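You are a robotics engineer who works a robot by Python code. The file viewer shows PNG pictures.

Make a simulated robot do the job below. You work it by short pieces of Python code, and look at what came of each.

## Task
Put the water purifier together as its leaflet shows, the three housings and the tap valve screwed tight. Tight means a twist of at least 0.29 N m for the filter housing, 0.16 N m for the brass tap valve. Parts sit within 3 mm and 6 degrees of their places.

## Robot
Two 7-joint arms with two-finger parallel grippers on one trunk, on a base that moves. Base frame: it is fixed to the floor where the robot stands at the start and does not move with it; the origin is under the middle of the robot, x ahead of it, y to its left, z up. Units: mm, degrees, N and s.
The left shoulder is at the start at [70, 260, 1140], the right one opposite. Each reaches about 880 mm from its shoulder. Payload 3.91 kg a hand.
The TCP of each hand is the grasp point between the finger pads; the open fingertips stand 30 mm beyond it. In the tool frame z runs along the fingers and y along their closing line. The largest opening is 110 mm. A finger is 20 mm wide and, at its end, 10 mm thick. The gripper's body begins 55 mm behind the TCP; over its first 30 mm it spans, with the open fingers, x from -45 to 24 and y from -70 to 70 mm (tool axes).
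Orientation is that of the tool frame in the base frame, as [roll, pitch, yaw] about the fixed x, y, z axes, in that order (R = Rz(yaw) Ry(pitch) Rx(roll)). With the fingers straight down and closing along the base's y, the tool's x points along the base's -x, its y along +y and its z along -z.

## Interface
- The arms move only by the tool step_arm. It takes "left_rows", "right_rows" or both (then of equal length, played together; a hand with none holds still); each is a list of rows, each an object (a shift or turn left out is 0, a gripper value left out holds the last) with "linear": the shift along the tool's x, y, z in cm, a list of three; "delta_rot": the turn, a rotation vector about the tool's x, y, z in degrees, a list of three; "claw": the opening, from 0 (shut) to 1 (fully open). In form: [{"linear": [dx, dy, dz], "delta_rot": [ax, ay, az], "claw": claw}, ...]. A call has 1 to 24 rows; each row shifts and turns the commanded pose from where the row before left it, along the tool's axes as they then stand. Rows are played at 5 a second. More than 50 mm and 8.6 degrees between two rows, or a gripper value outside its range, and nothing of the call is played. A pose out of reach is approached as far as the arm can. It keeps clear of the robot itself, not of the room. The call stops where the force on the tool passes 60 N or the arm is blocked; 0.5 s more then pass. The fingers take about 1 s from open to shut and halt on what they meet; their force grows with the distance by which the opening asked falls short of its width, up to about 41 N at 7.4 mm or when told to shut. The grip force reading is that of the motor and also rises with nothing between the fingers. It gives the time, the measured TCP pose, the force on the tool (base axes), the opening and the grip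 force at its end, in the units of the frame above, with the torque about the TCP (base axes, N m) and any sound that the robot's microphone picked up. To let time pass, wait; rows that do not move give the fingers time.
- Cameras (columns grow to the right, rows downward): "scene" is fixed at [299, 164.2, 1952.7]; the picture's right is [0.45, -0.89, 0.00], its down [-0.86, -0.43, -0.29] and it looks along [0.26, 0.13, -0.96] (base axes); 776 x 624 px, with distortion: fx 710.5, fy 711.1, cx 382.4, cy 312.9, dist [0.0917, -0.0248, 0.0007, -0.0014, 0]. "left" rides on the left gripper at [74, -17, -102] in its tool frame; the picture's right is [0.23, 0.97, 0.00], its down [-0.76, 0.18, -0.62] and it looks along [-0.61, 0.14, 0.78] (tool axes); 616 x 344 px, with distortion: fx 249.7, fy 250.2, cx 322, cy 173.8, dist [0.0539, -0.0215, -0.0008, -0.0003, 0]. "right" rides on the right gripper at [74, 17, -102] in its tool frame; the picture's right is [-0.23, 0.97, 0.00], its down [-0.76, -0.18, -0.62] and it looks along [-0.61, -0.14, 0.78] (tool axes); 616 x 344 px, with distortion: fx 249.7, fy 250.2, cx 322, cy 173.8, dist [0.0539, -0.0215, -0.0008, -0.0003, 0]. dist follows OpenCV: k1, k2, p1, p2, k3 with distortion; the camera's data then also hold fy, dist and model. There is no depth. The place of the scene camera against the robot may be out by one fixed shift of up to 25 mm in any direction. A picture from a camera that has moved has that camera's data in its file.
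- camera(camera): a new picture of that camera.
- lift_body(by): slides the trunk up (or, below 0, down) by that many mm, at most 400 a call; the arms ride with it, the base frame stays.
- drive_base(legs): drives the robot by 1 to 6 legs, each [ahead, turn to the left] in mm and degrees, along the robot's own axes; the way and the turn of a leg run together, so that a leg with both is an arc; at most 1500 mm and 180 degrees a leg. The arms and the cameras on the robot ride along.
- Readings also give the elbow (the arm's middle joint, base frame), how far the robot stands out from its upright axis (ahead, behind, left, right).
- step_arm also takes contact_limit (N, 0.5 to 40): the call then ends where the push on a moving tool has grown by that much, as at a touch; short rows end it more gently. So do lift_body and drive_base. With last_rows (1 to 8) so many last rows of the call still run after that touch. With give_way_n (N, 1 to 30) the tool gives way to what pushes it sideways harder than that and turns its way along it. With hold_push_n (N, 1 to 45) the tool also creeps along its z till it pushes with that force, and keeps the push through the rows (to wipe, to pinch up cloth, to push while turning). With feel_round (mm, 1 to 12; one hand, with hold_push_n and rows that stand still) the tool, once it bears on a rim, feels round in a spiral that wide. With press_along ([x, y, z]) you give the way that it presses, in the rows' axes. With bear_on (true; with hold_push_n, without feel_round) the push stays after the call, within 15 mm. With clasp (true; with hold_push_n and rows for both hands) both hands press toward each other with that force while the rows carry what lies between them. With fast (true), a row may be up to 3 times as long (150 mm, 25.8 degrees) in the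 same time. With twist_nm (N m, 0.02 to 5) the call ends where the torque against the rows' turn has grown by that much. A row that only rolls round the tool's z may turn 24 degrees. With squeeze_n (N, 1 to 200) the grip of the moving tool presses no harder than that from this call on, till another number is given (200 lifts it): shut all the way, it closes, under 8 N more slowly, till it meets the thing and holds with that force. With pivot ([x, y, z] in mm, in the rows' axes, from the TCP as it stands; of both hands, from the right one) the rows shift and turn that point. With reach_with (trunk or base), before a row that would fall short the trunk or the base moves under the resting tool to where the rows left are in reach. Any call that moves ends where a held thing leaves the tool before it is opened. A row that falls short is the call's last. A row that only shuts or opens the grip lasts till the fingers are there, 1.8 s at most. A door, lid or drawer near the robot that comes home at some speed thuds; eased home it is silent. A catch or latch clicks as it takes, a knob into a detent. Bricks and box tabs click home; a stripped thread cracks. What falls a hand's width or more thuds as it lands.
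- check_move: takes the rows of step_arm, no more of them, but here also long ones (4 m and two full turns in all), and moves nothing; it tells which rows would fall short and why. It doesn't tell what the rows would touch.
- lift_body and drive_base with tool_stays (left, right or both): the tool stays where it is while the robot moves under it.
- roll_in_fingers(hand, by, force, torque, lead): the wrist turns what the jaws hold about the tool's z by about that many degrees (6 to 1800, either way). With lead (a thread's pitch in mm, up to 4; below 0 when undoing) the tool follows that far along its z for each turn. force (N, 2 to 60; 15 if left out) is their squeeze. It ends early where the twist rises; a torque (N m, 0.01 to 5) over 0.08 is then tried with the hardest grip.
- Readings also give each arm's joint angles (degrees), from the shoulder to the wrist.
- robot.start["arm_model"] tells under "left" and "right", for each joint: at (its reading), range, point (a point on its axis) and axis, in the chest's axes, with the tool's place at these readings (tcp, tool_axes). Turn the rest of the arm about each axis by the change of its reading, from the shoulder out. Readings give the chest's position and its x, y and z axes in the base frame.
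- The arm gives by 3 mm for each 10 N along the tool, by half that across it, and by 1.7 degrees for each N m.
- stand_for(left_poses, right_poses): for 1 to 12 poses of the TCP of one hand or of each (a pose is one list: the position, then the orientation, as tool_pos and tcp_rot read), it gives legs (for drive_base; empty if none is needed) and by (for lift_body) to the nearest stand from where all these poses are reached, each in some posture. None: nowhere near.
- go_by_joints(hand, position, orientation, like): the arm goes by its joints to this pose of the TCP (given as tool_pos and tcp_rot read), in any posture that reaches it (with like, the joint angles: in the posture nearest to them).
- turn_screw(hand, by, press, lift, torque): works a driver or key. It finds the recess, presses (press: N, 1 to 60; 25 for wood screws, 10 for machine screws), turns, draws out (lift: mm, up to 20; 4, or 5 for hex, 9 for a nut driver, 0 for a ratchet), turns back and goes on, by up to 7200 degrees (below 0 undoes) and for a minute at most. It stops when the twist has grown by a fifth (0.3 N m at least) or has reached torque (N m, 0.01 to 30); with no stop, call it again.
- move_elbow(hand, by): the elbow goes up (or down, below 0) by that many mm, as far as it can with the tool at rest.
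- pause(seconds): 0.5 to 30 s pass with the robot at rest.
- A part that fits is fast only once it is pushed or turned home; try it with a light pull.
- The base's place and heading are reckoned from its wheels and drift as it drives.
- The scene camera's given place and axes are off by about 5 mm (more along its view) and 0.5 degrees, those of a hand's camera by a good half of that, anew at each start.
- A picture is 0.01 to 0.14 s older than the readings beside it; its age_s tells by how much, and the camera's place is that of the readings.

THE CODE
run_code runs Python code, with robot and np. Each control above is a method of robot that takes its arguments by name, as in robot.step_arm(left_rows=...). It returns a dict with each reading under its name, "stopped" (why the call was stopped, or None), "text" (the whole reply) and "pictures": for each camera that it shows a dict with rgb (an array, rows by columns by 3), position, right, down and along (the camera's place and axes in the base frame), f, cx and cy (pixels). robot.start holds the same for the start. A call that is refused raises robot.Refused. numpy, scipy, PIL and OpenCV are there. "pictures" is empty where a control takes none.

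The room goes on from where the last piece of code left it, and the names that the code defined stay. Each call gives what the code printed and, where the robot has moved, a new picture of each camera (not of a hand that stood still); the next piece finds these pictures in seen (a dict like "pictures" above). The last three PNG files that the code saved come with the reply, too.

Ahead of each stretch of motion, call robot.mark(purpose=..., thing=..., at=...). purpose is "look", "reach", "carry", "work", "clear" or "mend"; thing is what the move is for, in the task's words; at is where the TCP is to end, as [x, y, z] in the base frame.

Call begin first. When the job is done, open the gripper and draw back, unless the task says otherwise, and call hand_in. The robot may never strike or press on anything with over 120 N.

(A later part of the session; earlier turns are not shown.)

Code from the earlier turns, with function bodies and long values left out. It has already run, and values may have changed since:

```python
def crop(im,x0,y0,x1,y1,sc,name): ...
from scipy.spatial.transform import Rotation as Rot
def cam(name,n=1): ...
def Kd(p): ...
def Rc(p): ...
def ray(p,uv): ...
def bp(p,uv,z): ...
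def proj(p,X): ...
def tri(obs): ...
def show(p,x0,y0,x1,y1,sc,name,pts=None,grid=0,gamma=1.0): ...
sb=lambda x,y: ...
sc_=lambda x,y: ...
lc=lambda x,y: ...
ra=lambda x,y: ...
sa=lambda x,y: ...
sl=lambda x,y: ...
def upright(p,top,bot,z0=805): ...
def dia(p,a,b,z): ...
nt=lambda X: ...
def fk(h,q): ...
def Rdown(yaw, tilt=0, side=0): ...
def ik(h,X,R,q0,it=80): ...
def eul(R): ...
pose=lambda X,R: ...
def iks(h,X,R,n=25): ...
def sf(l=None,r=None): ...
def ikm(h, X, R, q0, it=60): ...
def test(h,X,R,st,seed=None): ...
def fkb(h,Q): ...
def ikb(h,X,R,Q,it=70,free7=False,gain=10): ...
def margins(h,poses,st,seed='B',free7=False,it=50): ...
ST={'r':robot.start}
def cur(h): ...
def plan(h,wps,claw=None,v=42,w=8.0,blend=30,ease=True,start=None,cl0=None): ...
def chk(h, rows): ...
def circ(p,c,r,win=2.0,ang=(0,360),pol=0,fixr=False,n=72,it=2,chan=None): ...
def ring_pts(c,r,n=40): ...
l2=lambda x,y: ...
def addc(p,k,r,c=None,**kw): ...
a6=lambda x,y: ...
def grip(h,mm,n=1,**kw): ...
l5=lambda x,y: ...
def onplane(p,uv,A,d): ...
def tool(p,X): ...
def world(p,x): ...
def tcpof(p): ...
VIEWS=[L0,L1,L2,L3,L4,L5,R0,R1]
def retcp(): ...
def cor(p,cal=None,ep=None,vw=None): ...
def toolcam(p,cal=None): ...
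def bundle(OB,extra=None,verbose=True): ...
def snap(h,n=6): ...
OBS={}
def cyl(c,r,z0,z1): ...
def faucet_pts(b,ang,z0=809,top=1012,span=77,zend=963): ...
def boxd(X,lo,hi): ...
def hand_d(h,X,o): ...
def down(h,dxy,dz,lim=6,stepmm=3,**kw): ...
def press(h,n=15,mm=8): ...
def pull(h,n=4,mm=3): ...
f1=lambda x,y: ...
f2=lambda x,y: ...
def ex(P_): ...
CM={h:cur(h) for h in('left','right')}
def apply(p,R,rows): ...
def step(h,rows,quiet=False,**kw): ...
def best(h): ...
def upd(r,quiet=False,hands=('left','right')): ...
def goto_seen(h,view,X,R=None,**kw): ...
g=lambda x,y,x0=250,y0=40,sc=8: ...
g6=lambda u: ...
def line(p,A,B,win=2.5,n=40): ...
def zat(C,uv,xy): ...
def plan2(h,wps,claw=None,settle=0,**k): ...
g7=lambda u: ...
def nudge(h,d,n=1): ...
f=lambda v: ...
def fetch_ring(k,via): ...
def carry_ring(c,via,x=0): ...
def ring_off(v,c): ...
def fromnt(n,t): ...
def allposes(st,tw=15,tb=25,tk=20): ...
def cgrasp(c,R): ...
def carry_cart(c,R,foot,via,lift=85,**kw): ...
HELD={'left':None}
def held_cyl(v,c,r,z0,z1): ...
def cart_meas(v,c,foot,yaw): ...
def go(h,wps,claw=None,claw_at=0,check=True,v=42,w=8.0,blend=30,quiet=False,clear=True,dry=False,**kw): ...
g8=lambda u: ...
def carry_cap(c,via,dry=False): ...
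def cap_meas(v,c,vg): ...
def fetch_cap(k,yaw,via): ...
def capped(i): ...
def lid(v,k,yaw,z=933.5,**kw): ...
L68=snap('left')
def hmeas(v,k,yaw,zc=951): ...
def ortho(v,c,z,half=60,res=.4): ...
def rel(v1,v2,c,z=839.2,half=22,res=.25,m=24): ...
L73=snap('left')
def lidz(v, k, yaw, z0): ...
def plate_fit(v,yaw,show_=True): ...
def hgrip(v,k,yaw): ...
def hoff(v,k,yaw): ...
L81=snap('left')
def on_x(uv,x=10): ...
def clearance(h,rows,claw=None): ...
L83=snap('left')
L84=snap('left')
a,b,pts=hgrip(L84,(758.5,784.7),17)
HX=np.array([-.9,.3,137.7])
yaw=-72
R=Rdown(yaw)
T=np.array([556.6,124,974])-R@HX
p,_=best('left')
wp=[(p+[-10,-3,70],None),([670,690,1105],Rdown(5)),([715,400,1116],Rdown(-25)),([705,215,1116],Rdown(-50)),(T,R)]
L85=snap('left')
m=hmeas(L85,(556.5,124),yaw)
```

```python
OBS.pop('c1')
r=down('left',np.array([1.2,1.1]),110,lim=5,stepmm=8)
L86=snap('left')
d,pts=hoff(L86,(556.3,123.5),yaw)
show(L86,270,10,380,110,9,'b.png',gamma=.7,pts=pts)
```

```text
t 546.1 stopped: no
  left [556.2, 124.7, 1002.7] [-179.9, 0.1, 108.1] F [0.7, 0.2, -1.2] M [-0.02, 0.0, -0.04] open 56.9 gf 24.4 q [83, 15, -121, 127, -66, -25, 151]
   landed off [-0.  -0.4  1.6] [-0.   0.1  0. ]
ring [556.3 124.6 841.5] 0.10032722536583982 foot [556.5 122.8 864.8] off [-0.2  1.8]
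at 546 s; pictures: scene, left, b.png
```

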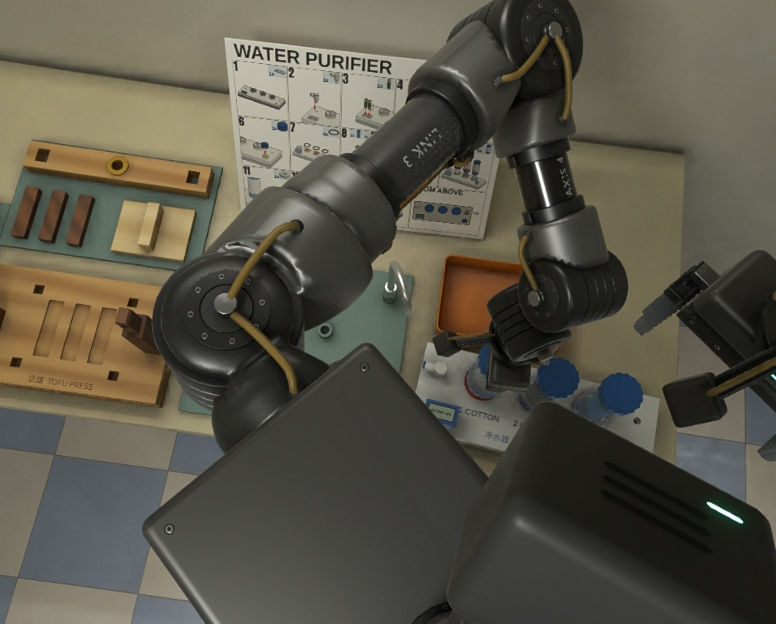

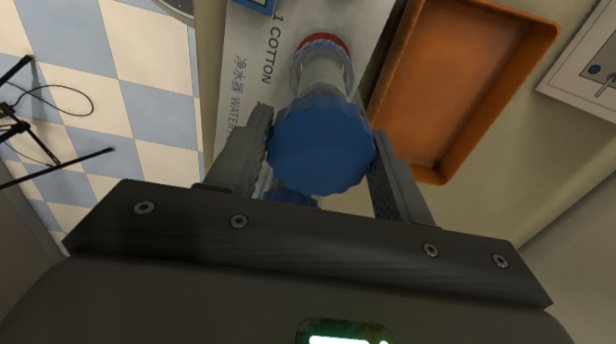

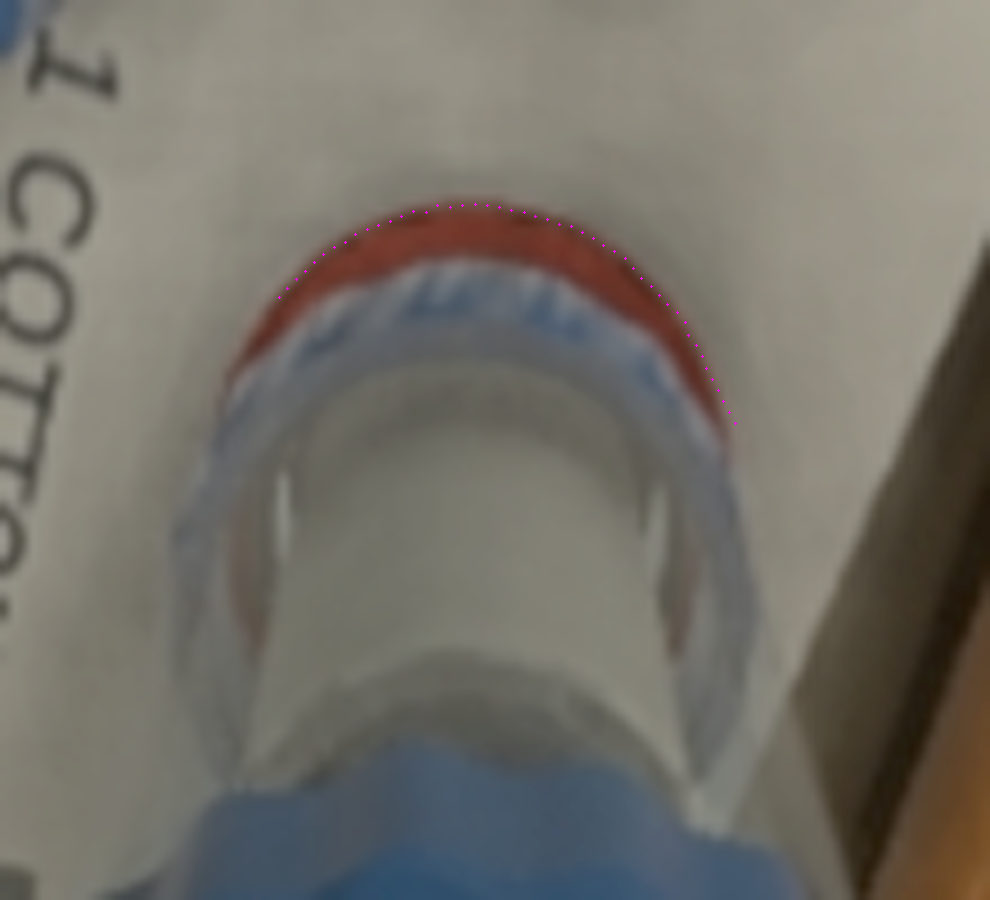

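```python
r=down('left',np.array([-.1,1.5]),18,lim=8,stepmm=2)
L87=snap('left');print(world(L87,HX))
show(L87,270,10,380,110,9,'b.png',gamma=.7)
```

```text
t 548.2 stopped: stopped in row 8 (left hand): the force on the tool changed by as much as was asked; the commanded pose now lies on the row's line, as far along as the tool got
  left [555.7, 126.9, 990.9] [-180.0, 0.1, 108.2] F [-1.2, 0.7, 0.6] M [0.03, 0.02, -0.02] open 56.9 gf 24.7 q [81, 15, -122, 126, -66, -26, 149]
[556.5 125.2 853.5]
at 548 s; pictures: scene, left, b.png
```

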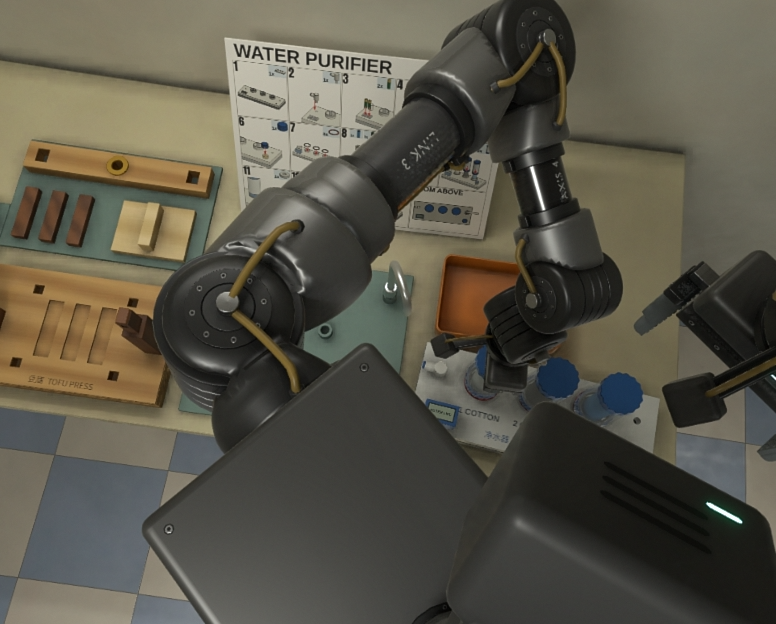

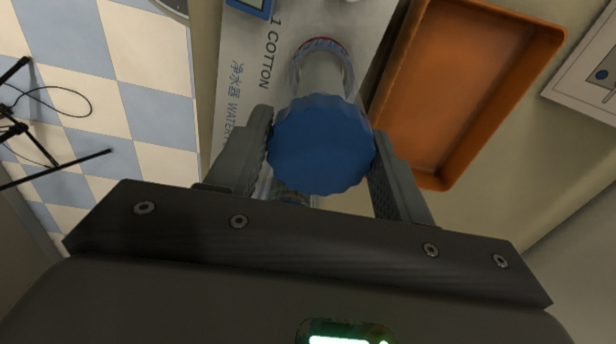

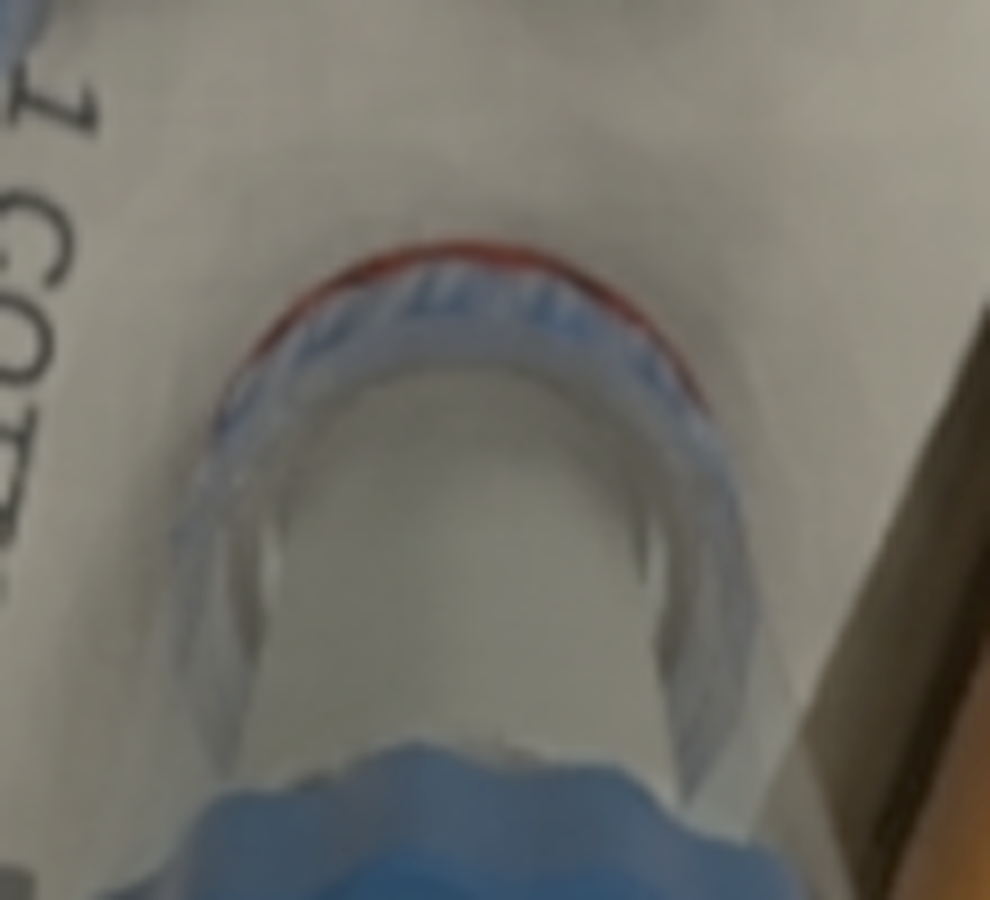

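```python
robot.mark(purpose='work',thing='filter housing',at=[556.3,125,983])
rows=[{'delta_rot':[0,0,24]}]*12
t=chk('left',rows);print(t,clearance('left',rows));assert t.startswith('every')
r=step('left',rows,hold_push_n=4,twist_nm=.15,pivot=[-.3,0,0])
L88=snap('left');print(L88['tcp'],L87['tcp'])
show(L88,0,0,616,344,2,'a.png')
```

```text
every row is in reach {'held-mon': 26, 'held-elbow': 24, 'held-h2': 28, 'h2': 10}
t 551.2 stopped: no
  left [555.4, 125.7, 989.7] [-179.9, 0.1, -179.8] F [1.5, 0.2, 1.4] M [-0.02, 0.02, 0.04] open 56.9 gf 24.7 q [83, 14, -125, 126, -62, -26, -139]
[555.5 125.5 989.4] [555.9 126.1 991.2]
at 551 s; pictures: scene, left, a.png
```

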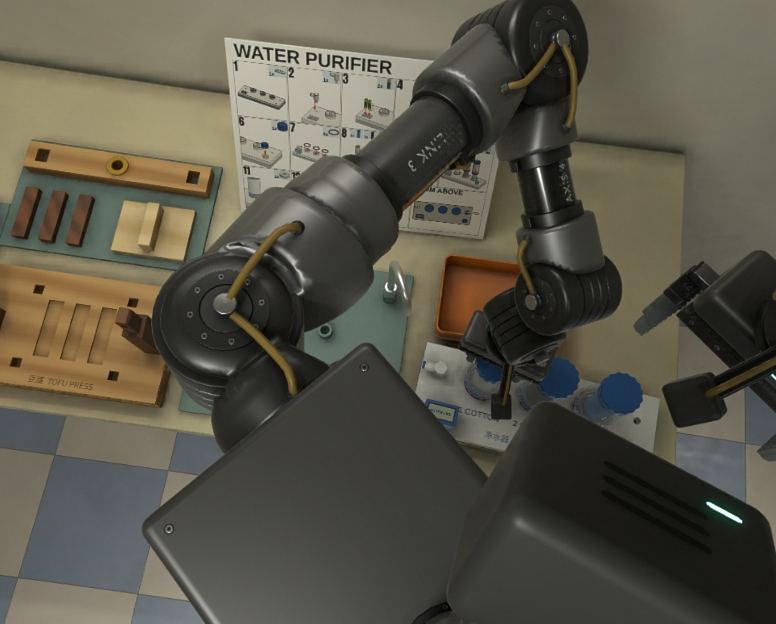

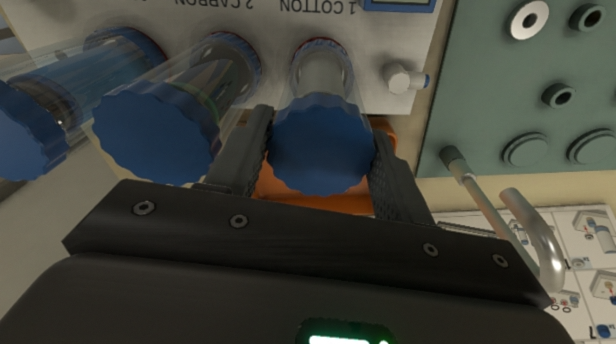

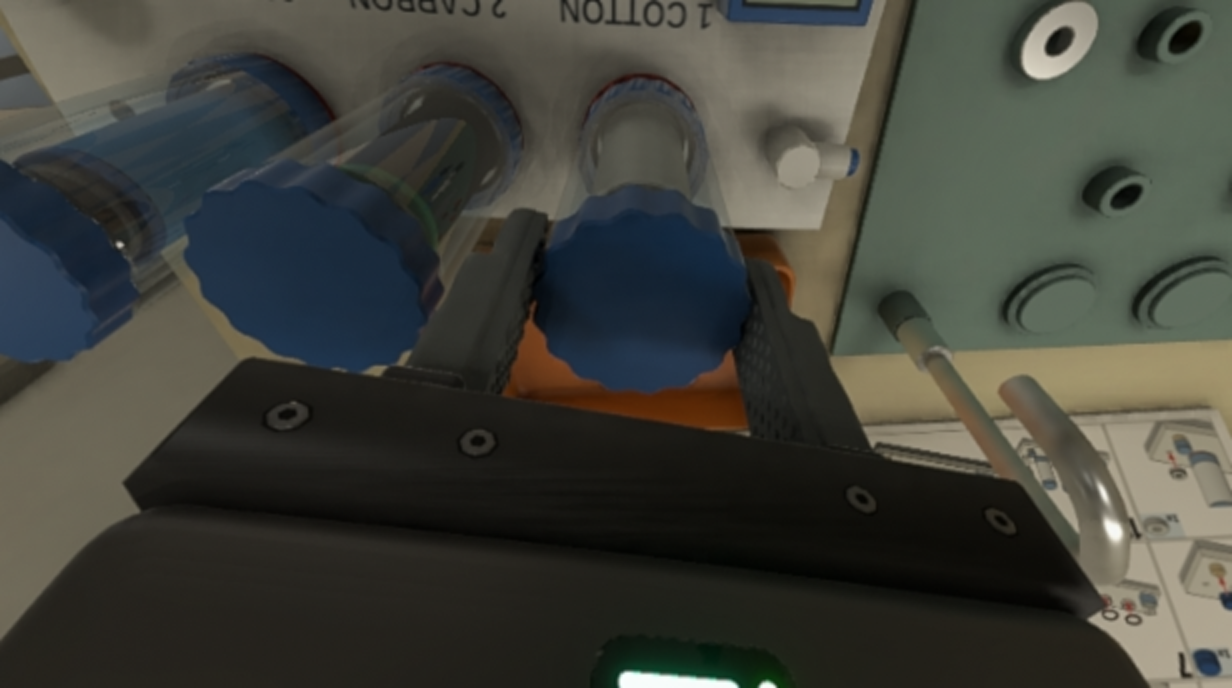

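```python
r=robot.roll_in_fingers(hand='left',by=1200,force=15,torque=.40,lead=2.3)
upd(r,hands=('left',));CM['left']=cur('left')
L89=snap('left');print(L89['tcp'])
yaw=ST['r']['left_tcp_rot'][2]-180
c,rr,z,pts=lidz(L89,(556,125),yaw,979);print(c,rr,z,tool(L89,[c[0],c[1],z]))
show(L89,0,0,616,344,2,'a.png',pts=pts,gamma=.8)
```

```text
t 616.1 stopped: the twist at the wrist rose to the torque asked for
  left [556.6, 127.2, 983.9] [179.8, 0.2, -31.8] F [-0.2, -0.1, 0.7] M [-0.04, -0.02, 0.0] open 72.5 gf 0.0 q [67, 21, -102, 124, -85, -29, 6]
  > fingers rolled: 783.0
  > strokes: 7
  > stopped: the twist at the wrist rose to the torque asked for
[556.9 125.4 983.2]
[556.2 125.8 980.4] 27.99265976618142 980.3841122507636 [-0.9  0.   2.8]
at 616 s; pictures: scene, left, a.png
```

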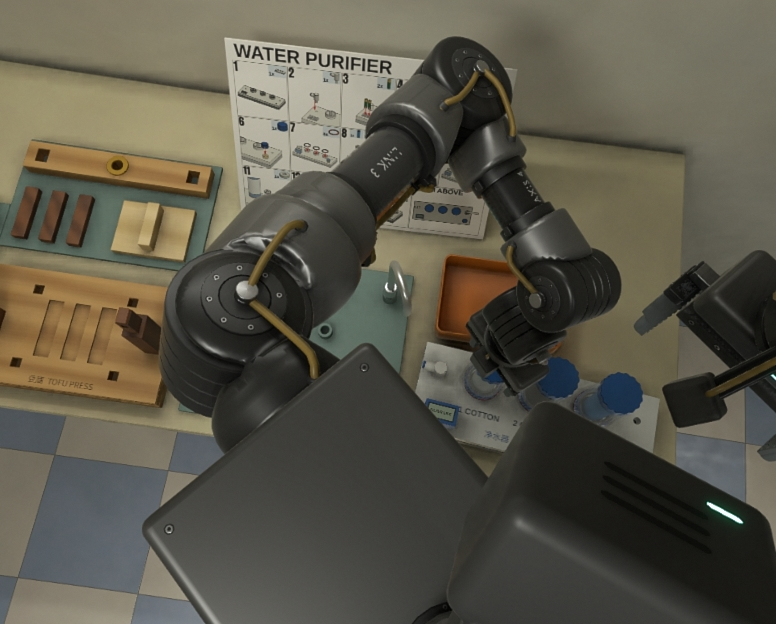

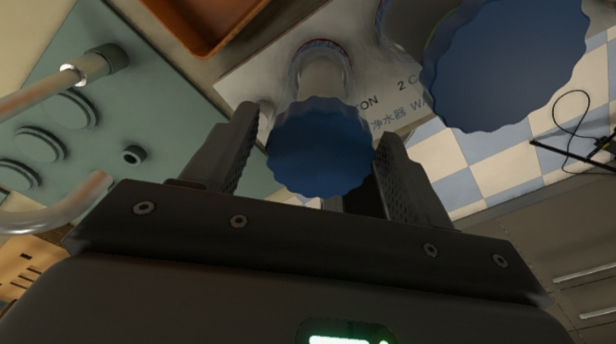

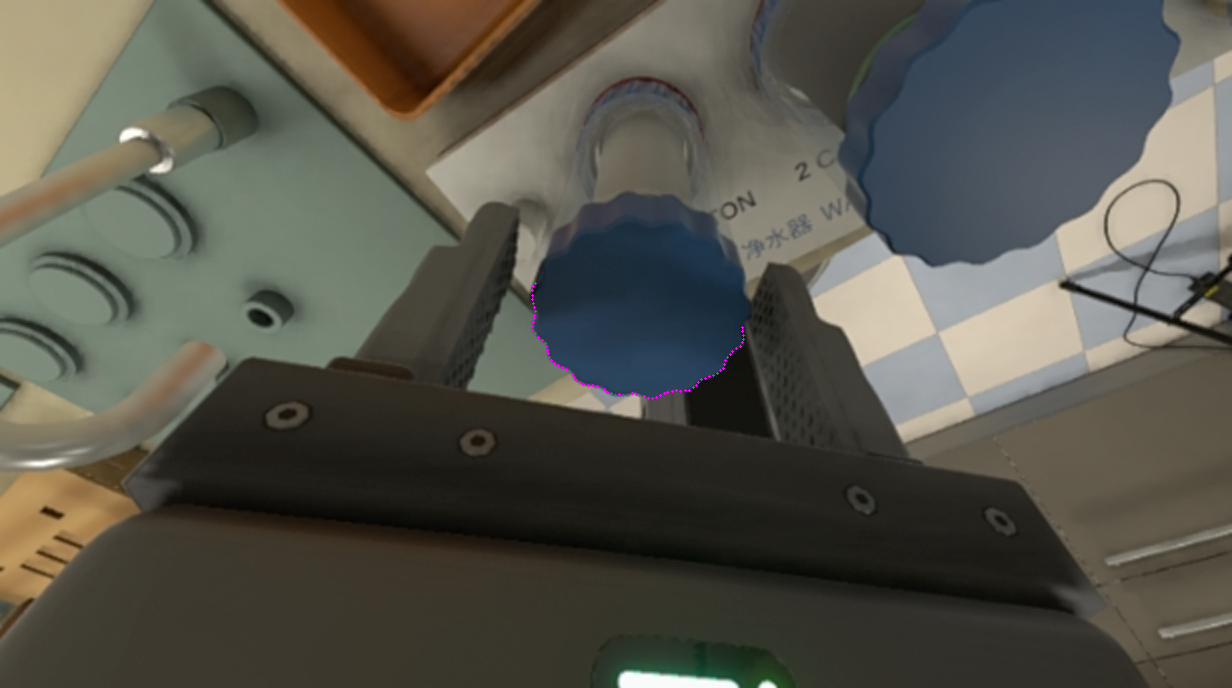

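```python
from PIL import Image
def crop(v,box,s,gamma=.7):
    im=(255*(np.clip(v['rgb'],0,255)/255.)**gamma).astype(np.uint8)
    return Image.fromarray(im).crop(box).resize(((box[2]-box[0])*s,(box[3]-box[1])*s),Image.BICUBIC)
W_=Image.new('RGB',(1400,700));W_.paste(crop(L81,(546,36,616,106),10),(0,0));W_.paste(crop(L88,(495,0,565,70),10),(700,0));W_.save('a.png')
S=snap('scene',12)
best_l=None
print([ (i,v['name'],np.round(v['tcp']).tolist()) for i,v in enumerate(VIEWS) if v['name']=='left' and np.linalg.norm(v['tcp'][:2]-[472,303])<130])
crop(seen['scene'] if False else S,(230,150,500,245),5,1).save('b.png')
```

```text
[(2, 'left', [443.0, 425.0, 929.0]), (3, 'left', [444.0, 423.0, 859.0]), (4, 'left', [445.0, 424.0, 860.0]), (20, 'left', [460.0, 355.0, 887.0]), (21, 'left', [459.0, 355.0, 854.0]), (65, 'left', [525.0, 387.0, 879.0]), (66, 'left', [528.0, 389.0, 858.0])]
at 616 s; pictures: a.png, b.png
```

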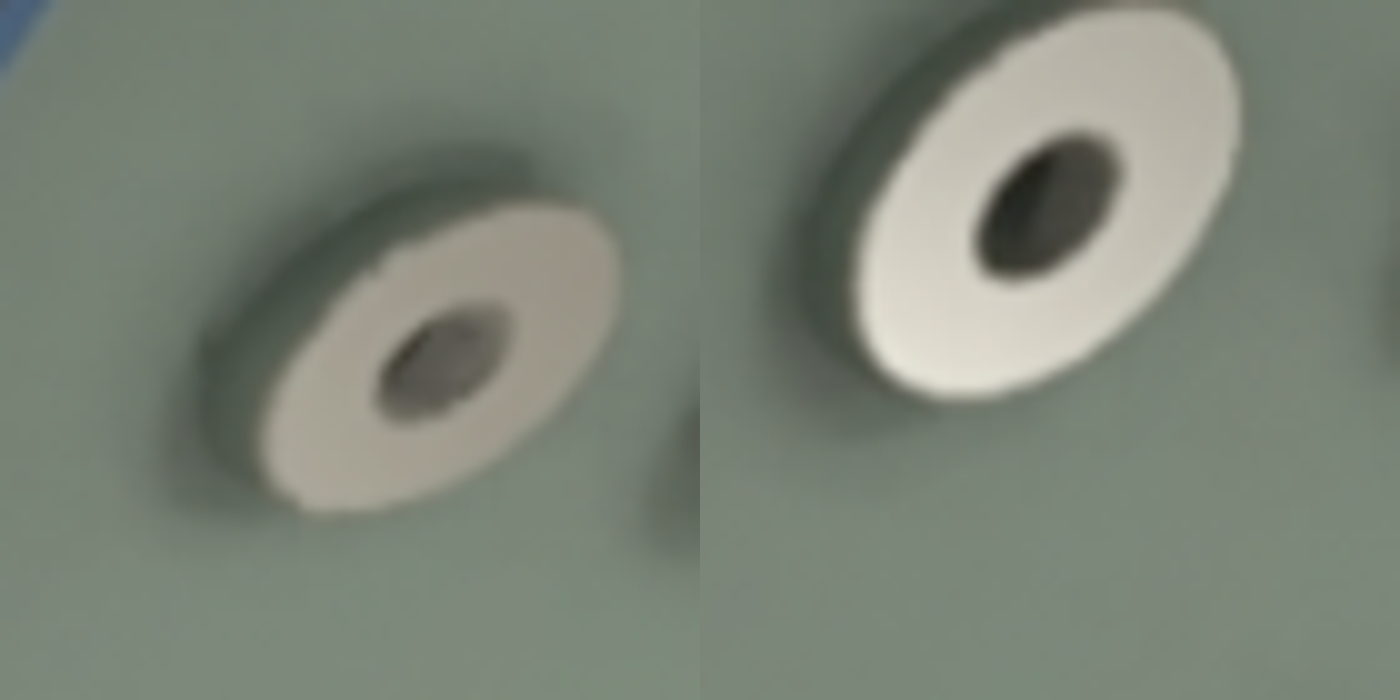

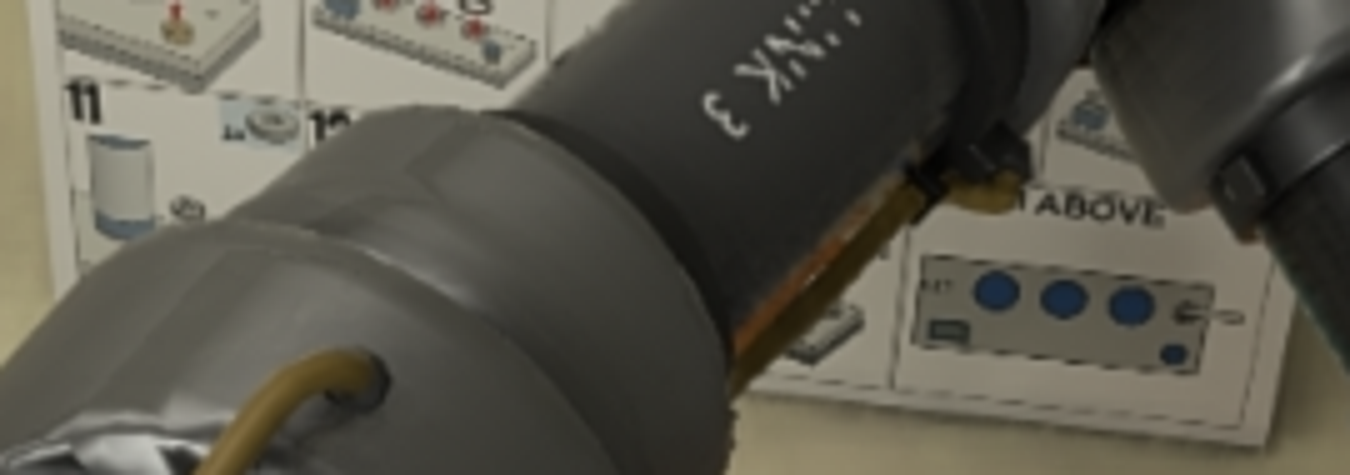

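```python
for nm,v in (('81',L81),('88',L88)):
    for z in (813,816.5,820):
        c,rr,res,pts=circ(cor(v),[472.5,303,z],16,win=4,pol=-1,it=3);c2,r2,res2,_=circ(cor(v),c,6,win=2,pol=1,it=3);print(nm,z,c,round(rr,2),round(res,2),c2,round(r2,2))
for i in (2,20,21,65,66):
    v=VIEWS[i];print(i,proj(cor(v),np.array([[472.5,303,816.5]])))
H1=cyl((556.2,125.5),29.7,843,980);OBS['h3']=cyl((590.9,-44),29.7,843,980)
HELD.pop('left',None)
HF=np.array([605,-111.2,839.2])
for yaw in (101.5,80,60,40,120):
    for tilt in (10,15,20,25,30,-15,-20,-25,-30):
        R=Rdown(yaw,tilt);T=HF+[0,0,5]-R@[0,0,23]
        d=hand_d('left',(OBS['h3']-T)@R,48).min();dk=hand_d('left',(OBS['knob']-T)@R,48).min()
        print(yaw,tilt,int(d),int(dk),end=' | ')
    print()
print(Rdown(101.5,20))
```

```text
81 813 [475.4 309.  813. ] 15.79 0.1 [475.2 309.2 813. ] 6.13
81 816.5 [475.7 305.2 816.5] 15.59 0.11 [475.6 305.5 816.5] 6.05
81 820 [476.1 301.5 820. ] 15.39 0.11 [476.  301.8 820. ] 5.98
88 813 [476.3 307.9 813. ] 15.7 0.1 [476.3 308.  813. ] 6.02
88 816.5 [476.4 305.4 816.5] 15.5 0.1 [476.3 305.5 816.5] 5.94
88 820 [476.5 302.9 820. ] 15.31 0.1 [476.4 303.  820. ] 5.87
2 [[287. 187.]]
20 [[301.7 161.3]]
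21 [[300.1 187.5]]
65 [[211.4 160.7]]
66 [[197.3 176.9]]
101.5 10 0 4 | 101.5 15 10 4 | 101.5 20 20 4 | 101.5 25 30 4 | 101.5 30 32 4 | 101.5 -15 0 4 | 101.5 -20 0 4 | 101.5 -25 0 4 | 101.5 -30 0 4 | 
80 10 0 2 | 80 15 5 0 | 80 20 15 0 | 80 25 22 0 | 80 30 22 0 | 80 -15 0 8 | 80 -20 0 9 | 80 -25 0 10 | 80 -30 0 11 | 
60 10 0 8 | 60 15 0 5 | 60 20 2 2 | 60 25 12 0 | 60 30 12 0 | 60 -15 0 18 | 60 -20 0 17 | 60 -25 0 17 | 60 -30 0 17 | 
40 10 0 22 | 40 15 0 18 | 40 20 0 15 | 40 25 0 11 | 40 30 2 7 | 40 -15 0 28 | 40 -20 0 28 | 40 -25 0 27 | 40 -30 0 27 | 
120 10 0 6 | 120 15 6 7 | 120 20 16 8 | 120 25 24 9 | 120 30 24 10 | 120 -15 0 0 | 120 -20 0 0 | 120 -25 0 0 | 120 -30 0 0 | 
[[ 0.2 -1.  -0.1]
 [-0.9 -0.2  0.3]
 [-0.3  0.  -0.9]]
at 616 s; pictures: none, as the robot has not moved
```

```python
WS=np.array([476.2,305.4,816.3]);GP=np.array([4,0,26.])
OBS['h1']=H1
def Tfor(X,R): return np.array(X)-R@GP
p,R0=best('left')
for yawp in (148,120,105):
  for tilt in (22,):
    Rp=Rdown(yawp,tilt);Tp=Tfor(WS+[0,0,-2],Rp)
    wp=[(p+[0,0,55],None),([470,200,1030],Rdown((148+yawp)/2,5)),(Tp+[0,0,60],Rp),(Tp,None)]
    rows=plan2('left',wp,v=200,w=30);print(yawp,tilt,Tp,chk('left',rows))
    Rq=Rdown(105,tilt);Tq=Tfor(HF+[0,0,7],Rq)
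    wp2=wp+[(Tp+[0,0,100],None),([450,100,1030],None),([500,-130,1030],Rq),(Tq+[0,0,40],Rq),(Tq,None)]
    rows=plan2('left',wp2,v=200,w=30);print(len(rows),Tq,chk('left',rows))
print(robot.stand_for(left_poses=[list(Tq)+list(Rot.from_matrix(Rq).as_euler('xyz',degrees=True))]))
```

```text
148 22 [481.3 302.2 839.9] every row is in reach
7 [ 606.6 -117.   871.8] left hand would fall short: row 6, 7 (row 6: joint 2, 5 at its end (1 is at the shoulder); short by 81.0 mm and 7.0 degrees; no clear posture reaches the last pose from here; it does with the base 100.0 mm ahead and 0.0 to the left and the trunk moved by -150.0; it does with the tool turned by [-29.0, -8.0, 0.0] degrees about the base axes; with reach_with the robot looks for a place from which the rows are in reach)
120 22 [479.2 300.2 839.9] every row is in reach
7 [ 606.6 -117.   871.8] left hand would fall short: row 6, 7 (row 6: joint 2, 5 at its end (1 is at the shoulder); short by 91.0 mm and 4.0 degrees; no clear posture reaches the last pose from here; it does with the base 100.0 mm ahead and 0.0 to the left and the trunk moved by -150.0; it does with the tool turned by [-29.0, -8.0, 0.0] degrees about the base axes; with reach_with the robot looks for a place from which the rows are in reach)
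105 22 [477.8 299.6 839.9] every row is in reach
7 [ 606.6 -117.   871.8] left hand would fall short: row 6, 7 (row 6: joint 2, 5 at its end (1 is at the shoulder); short by 85.0 mm and 0.0 degrees; no clear posture reaches the last pose from here; it does with the base 100.0 mm ahead and 0.0 to the left and the trunk moved by -150.0; it does with the tool turned by [-29.0, -8.0, 0.0] degrees about the base axes; with reach_with the robot looks for a place from which the rows are in reach)
{'stopped': None, 'text': 'legs: [[0.0, -45.0], [106.1, 0.0], [0.0, 45.0]]\nby: -100.0', 'legs': [[0.0, -45.0], [106.1, 0.0], [0.0, 45.0]], 'by': -100.0, 'pictures': {}}
at 616 s; pictures: scene
```

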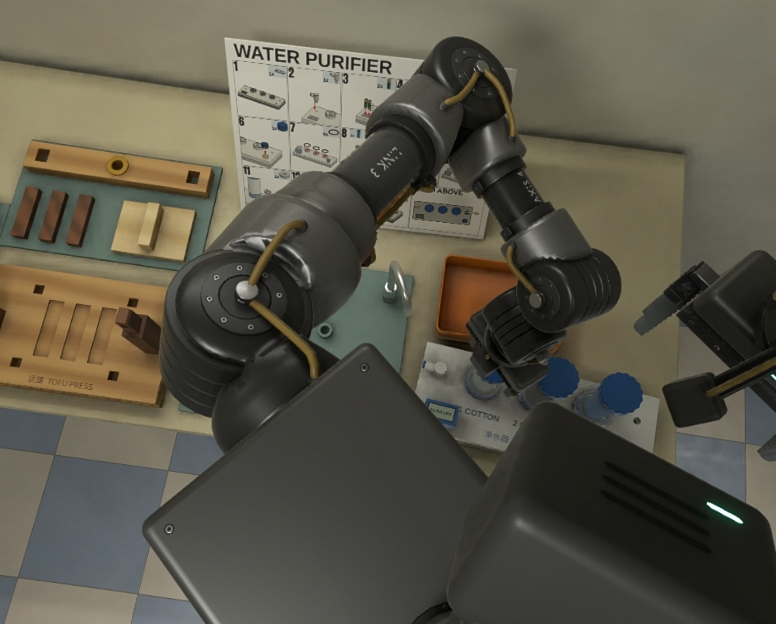

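```python
C73=cor(L73)
print('foot bar',bp(C73,(110,106),30),bp(C73,(0,186),30),bp(C73,(55,128),30),'other',bp(C73,(50,104),30))
print('table right edge',bp(C73,(177,10),801),bp(C73,(213,150),801))
show(L73,0,0,240,240,4,'a.png',gamma=.6,grid=20)
W_=Image.new('RGB',(1232,1032))
for i,k in enumerate((2,20,65)): W_.paste(crop(VIEWS[k],(0,0,616,344),1),(0,344*i))
for i,v in enumerate((L85,L89,L68)): W_.paste(crop(v,(0,0,616,344),1),(616,344*i))
W_.save('b.png')
Image.fromarray(robot.start['pictures']['scene']['rgb']).save('c.png')
print(robot.start['text'][:1500])
```

```text
foot bar [1287.9 -775.9   30. ] [ 2015.4 -1407.1    30. ] [ 1495.4 -1025.8    30. ] other [ 1367.2 -1014.5    30. ]
table right edge [ 601.7 -187.8  801. ] [ 756.1 -142.9  801. ]
time_s: 0.0
left_tool_pos: [435.8, 459.1, 1120.0]
left_tcp_rot: [-179.9, 0.0, 180.0]
left_wrist_force: [-0.7, 0.0, 0.4]
left_moment: [0.02, 0.0, 0.0]
left_opening: 109.8
left_gripper_force: 0.1
left_joint angles: [-16.8, 140.2, 17.1, 106.4, -65.9, 42.7, 131.5]
left_elbow: [184.2, 497.7, 1416.2]
right_tool_pos: [315.9, 5.4, 1162.8]
right_tcp_rot: [-179.9, 0.0, 180.0]
right_wrist_force: [-1.0, -0.1, 0.1]
right_moment: [-0.01, 0.01, 0.0]
right_opening: 110.1
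right_gripper_force: 0.1
right_joint angles: [132.9, 1.9, -76.4, 112.2, -83.6, 44.6, -151.6]
right_elbow: [341.9, -244.3, 1401.7]
trunk travel left (down, up): [-650.0, 290.0]
robot x, y, heading: [-1.6, -1.3, 0.1]
stands out: [489.0, 284.0, 577.0, 323.0]
chest position: [0.8, 1.4, 1140.2]
chest axes: [[1.0, 0.0, -0.0001], [0.0, 1.0, -0.0002], [0.0001, 0.0002, 1.0]]
at 616 s; pictures: a.png, b.png, c.png
```

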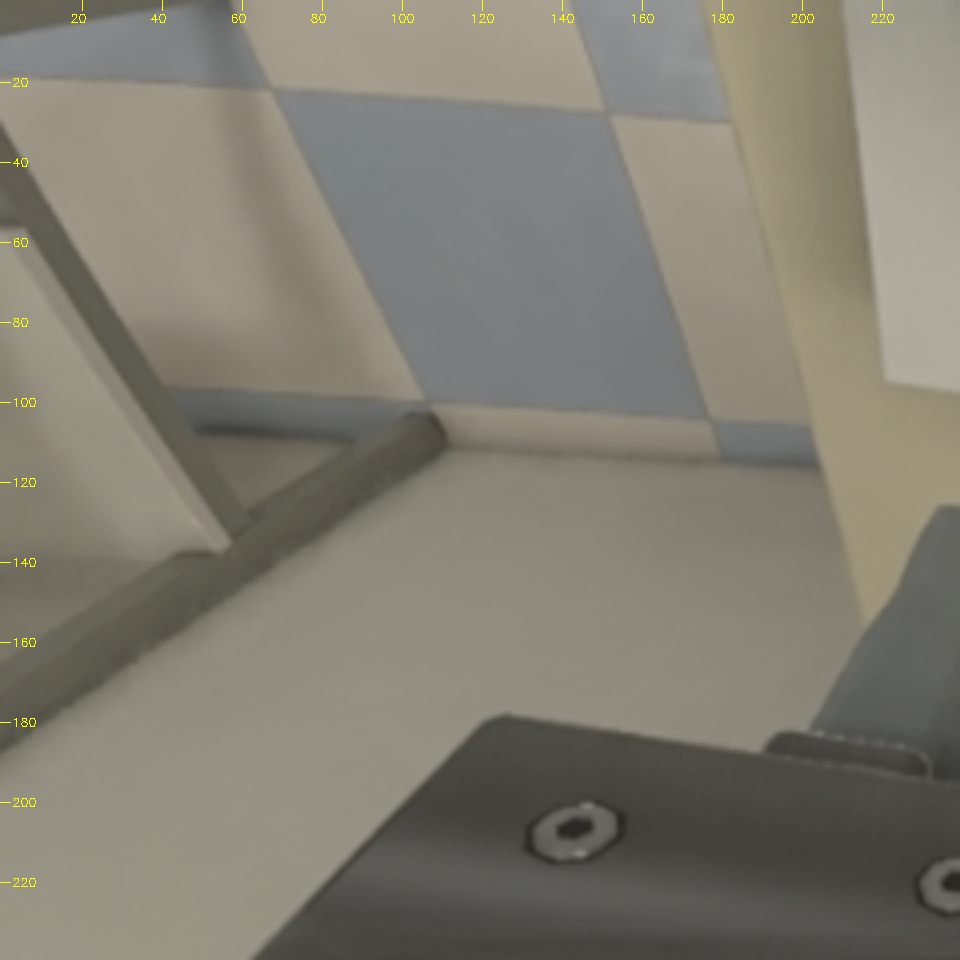

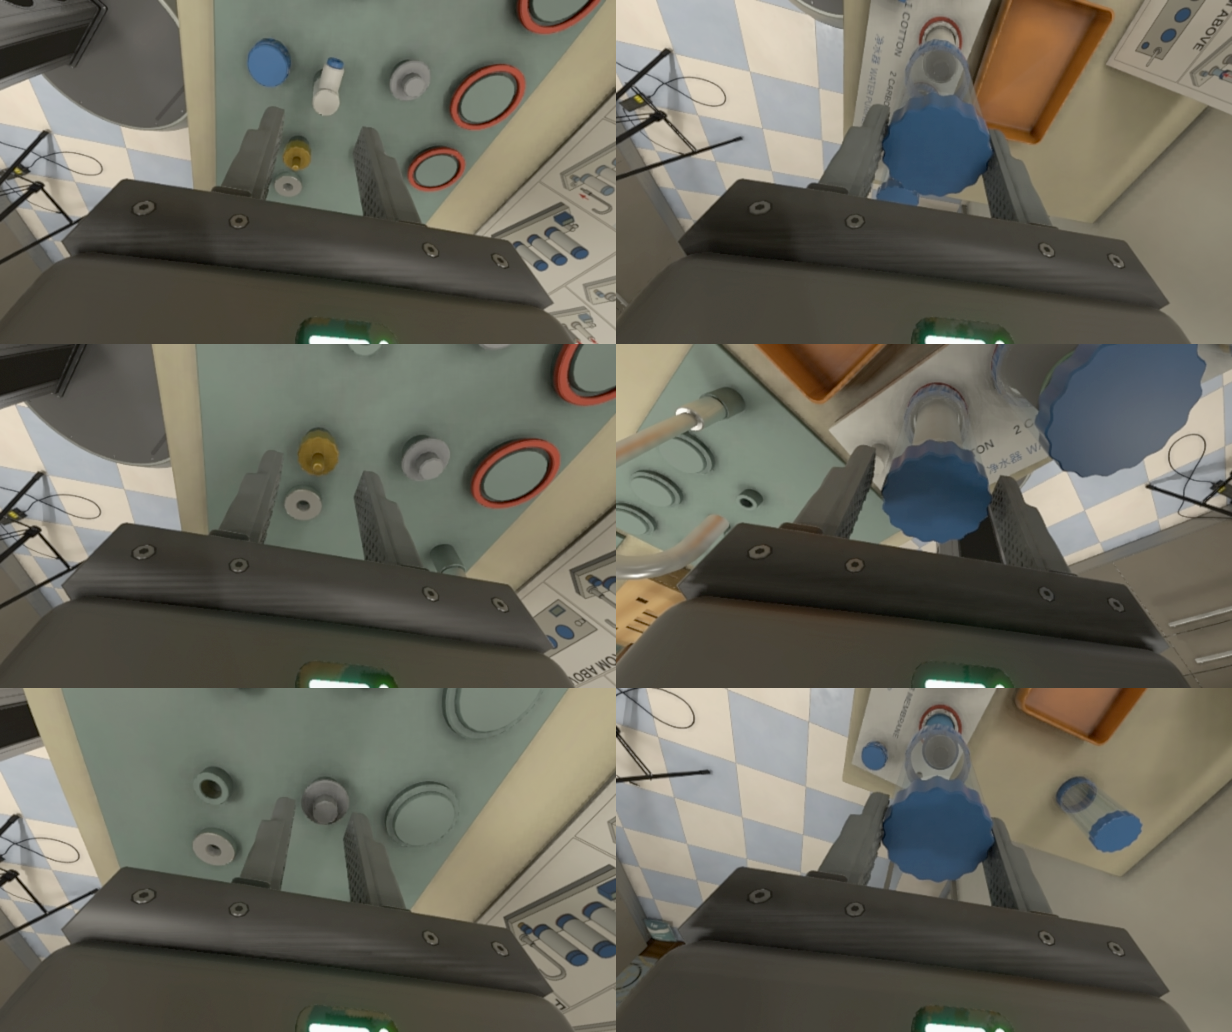

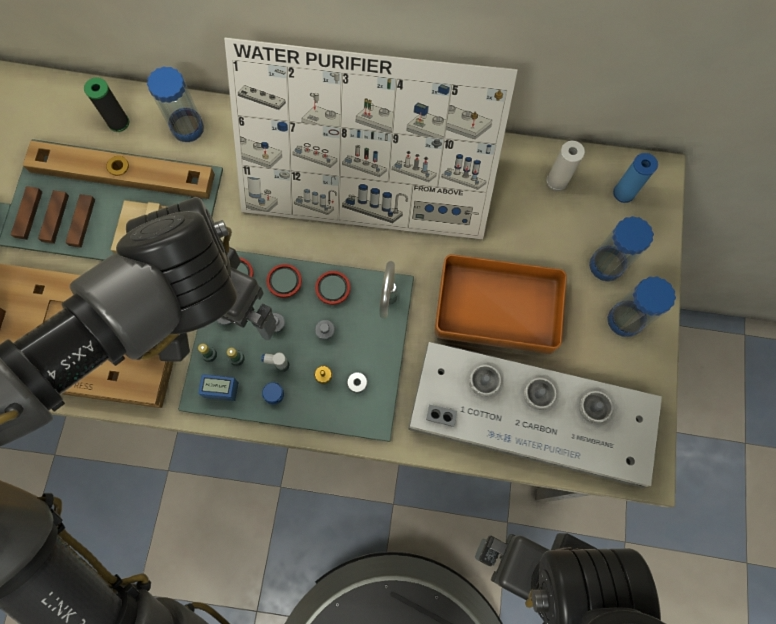

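```python
B0=np.array([195.4,124.6,0])
def emu(dth,dz,wps,v=250,w=40):
    Rz=Rot.from_euler('z',-dth,degrees=True).as_matrix()
    w2=[(Rz@(np.array(p_,float)-B0)+B0-[0,0,dz],None if R_ is None else Rz@R_) for p_,R_ in wps]
    return chk('left',plan2('left',w2,v=v,w=w,blend=0,ease=False))
Rq=Rdown(105,22);Tq=Tfor(HF+[0,0,7],Rq)
for dth in (-15,-22,-30,-38):
    for dz in (0,-60,-120):
        a=emu(dth,dz,[([500,-50,1030],Rq),(Tq+[0,0,60],Rq),(Tq+[0,-6,-6],Rq)])
        b=emu(dth,dz,[([700,200,1080],Rdown(-170)),([627,318,1075],Rdown(-141)),([627,318,985],None),([627,318,1030],None),([700,200,1055],None),([690,-60,1055],Rdown(-90)),([605,-111,1040],Rdown(-78)),([605,-111,1000],None)])
        print(dth,dz,'| washer:',a[:110],'| faucet:',b[:130])
```

```text
-15 0 | washer: every row is in reach | faucet: every row is in reach
-15 -60 | washer: every row is in reach | faucet: left hand would fall short: row 2, 3, 4 (row 2: joint 3, 4 at its end (1 is at the shoulder); short by 54.0 mm and 13.0 degrees; a
-15 -120 | washer: every row is in reach | faucet: left hand would fall short: row 2, 3, 4 (row 2: joint 3, 4 at its end (1 is at the shoulder); short by 116.0 mm and 27.0 degrees; 
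-22 0 | washer: every row is in reach | faucet: every row is in reach
-22 -60 | washer: every row is in reach | faucet: left hand would fall short: row 2, 3, 4 (row 2: joint 3, 4 at its end (1 is at the shoulder); short by 122.0 mm and 28.0 degrees; 
-22 -120 | washer: every row is in reach | faucet: left hand would fall short: row 1, 2, 3, 4 (row 1: joint 3, 4 at its end (1 is at the shoulder); short by 19.0 mm and 4.0 degrees;
-30 0 | washer: every row is in reach | faucet: left hand would fall short: row 2, 3 (row 2: joint 3, 4 at its end (1 is at the shoulder); short by 110.0 mm and 24.0 degrees; ano
-30 -60 | washer: every row is in reach | faucet: left hand would fall short: row 1, 2, 3, 4, 5 (row 1: joint 3, 4 at its end (1 is at the shoulder); short by 23.0 mm and 5.0 degre
-30 -120 | washer: every row is in reach | faucet: left hand would fall short: row 1, 2, 3, 4, 5 (row 1: joint 3, 4 at its end (1 is at the shoulder); short by 59.0 mm and 11.0 degr
-38 0 | washer: every row is in reach | faucet: left hand would fall short: row 1, 2, 3, 4, 5 (row 1: joint 3, 4 at its end (1 is at the shoulder); short by 12.0 mm and 3.0 degre
-38 -60 | washer: every row is in reach | faucet: left hand would fall short: row 1, 2, 3, 4, 5 (row 1: joint 3, 4 at its end (1 is at the shoulder); short by 55.0 mm and 11.0 degr
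-38 -120 | washer: every row is in reach | faucet: left hand would fall short: row 1, 2, 3, 4, 5 (row 1: joint 3, 4 at its end (1 is at the shoulder); short by 79.0 mm and 15.0 degr
at 616 s; pictures: scene
```

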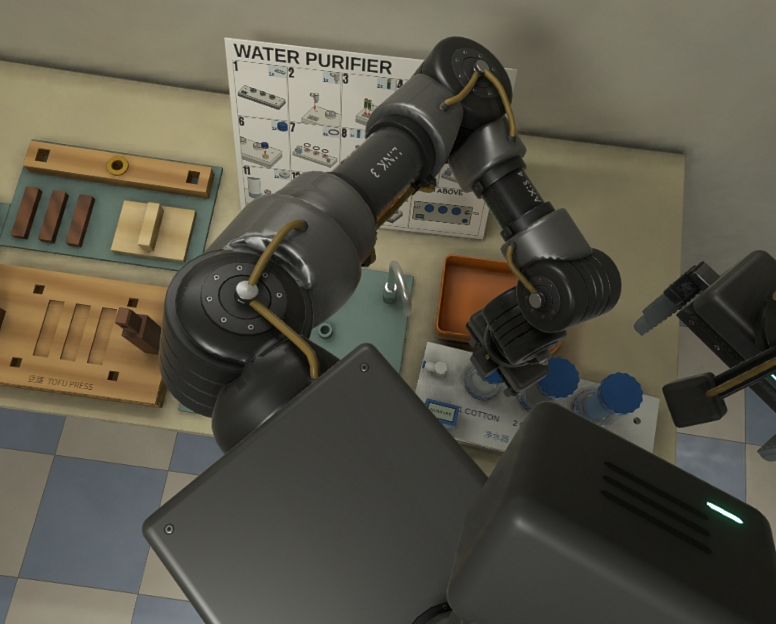

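```python
print(emu(-18,0,[([500,-50,1030],Rq),(Tq+[0,0,60],Rdown(105,27)),(Tq+[0,-15,-6],None)]))
p,R0=best('left');OBS.pop('h1')
for yawp in (75,60,40):
    Rp=Rdown(yawp,22);Tp=Tfor(WS+[0,0,-2],Rp);hov=Tp+[0,0,28]
    wp=[(p+[0,0,52],None),([495,175,1012],Rdown(125,3)),([462,250,930],Rdown((125+yawp)/2-5,15)),(hov,Rp)]
    print(yawp,Tp);go('left',wp,dry=True,claw=48,claw_at=5,blend=22)
    rows=plan2('left',wp,blend=22);OB=dict(OBS);OBS.clear();OBS['h1']=H1;print([clearance('left',rows[:k]) for k in (2,4,len(rows))]);OBS.clear();OBS.update(OB)
```

```text
left hand would fall short: row 2 (row 2: joint 2, 3 at its end (1 is at the shoulder); short by 17.0 mm and 0.0 degrees; another posture of the arm reaches the last pose; with reach_with the robot looks for a place from which the rows are in reach)
75 [474.6 299.6 839.9]
12 every row is in reach
clearance {'h2': 20, 'faucet': 16, 'mon': 37}
[{'h1': 5}, {'h1': 5}, {'h1': 5}]
60 [473.2 300.2 839.9]
14 every row is in reach
clearance {'h2': 20, 'faucet': 16}
[{'h1': 5}, {'h1': 5}, {'h1': 5}]
40 [471.6 301.5 839.9]
16 left hand would fall short: row 14, 15, 16 (row 14: joint 3, 5 at its end (1 is at the shoulder); short by 5.0 mm and 3.0 degrees; another posture of the arm reaches the last pose; with reach_with the robot looks for a place from which the rows are in reach)
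clearance {'h2': 20, 'faucet': 18}
[{'h1': 5}, {'h1': 5}, {'h1': 5}]
at 616 s; pictures: scene
```

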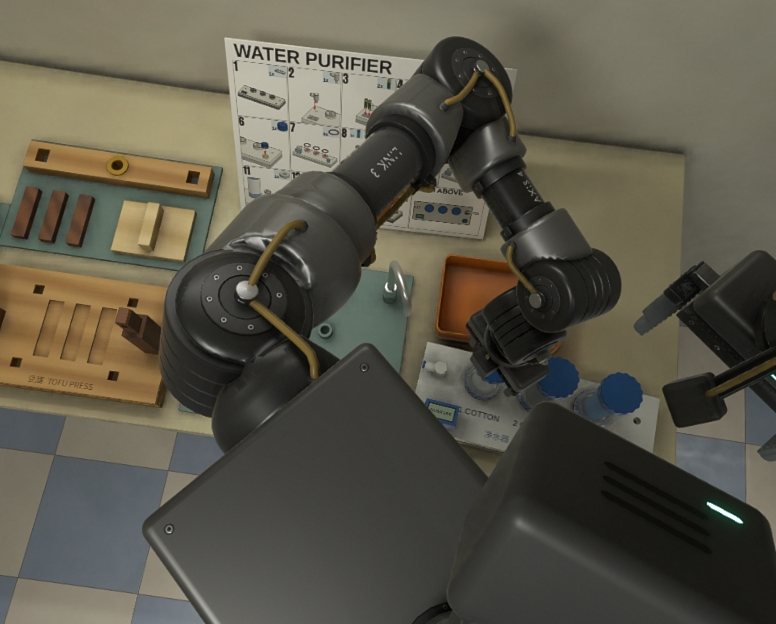

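```python
show(L88,420,130,590,310,5.5,'a.png',pts=proj(cor(L88),OBS['faucet']),grid=10,gamma=.7)
show(L89,0,30,150,250,5,'b.png',pts=proj(cor(L89),OBS['faucet']),grid=10,gamma=.7)
show(L81,460,155,616,330,5.5,'c.png',pts=proj(cor(L81),OBS['faucet']),grid=10,gamma=.7)
```

```text
at 616 s; pictures: a.png, b.png, c.png
```

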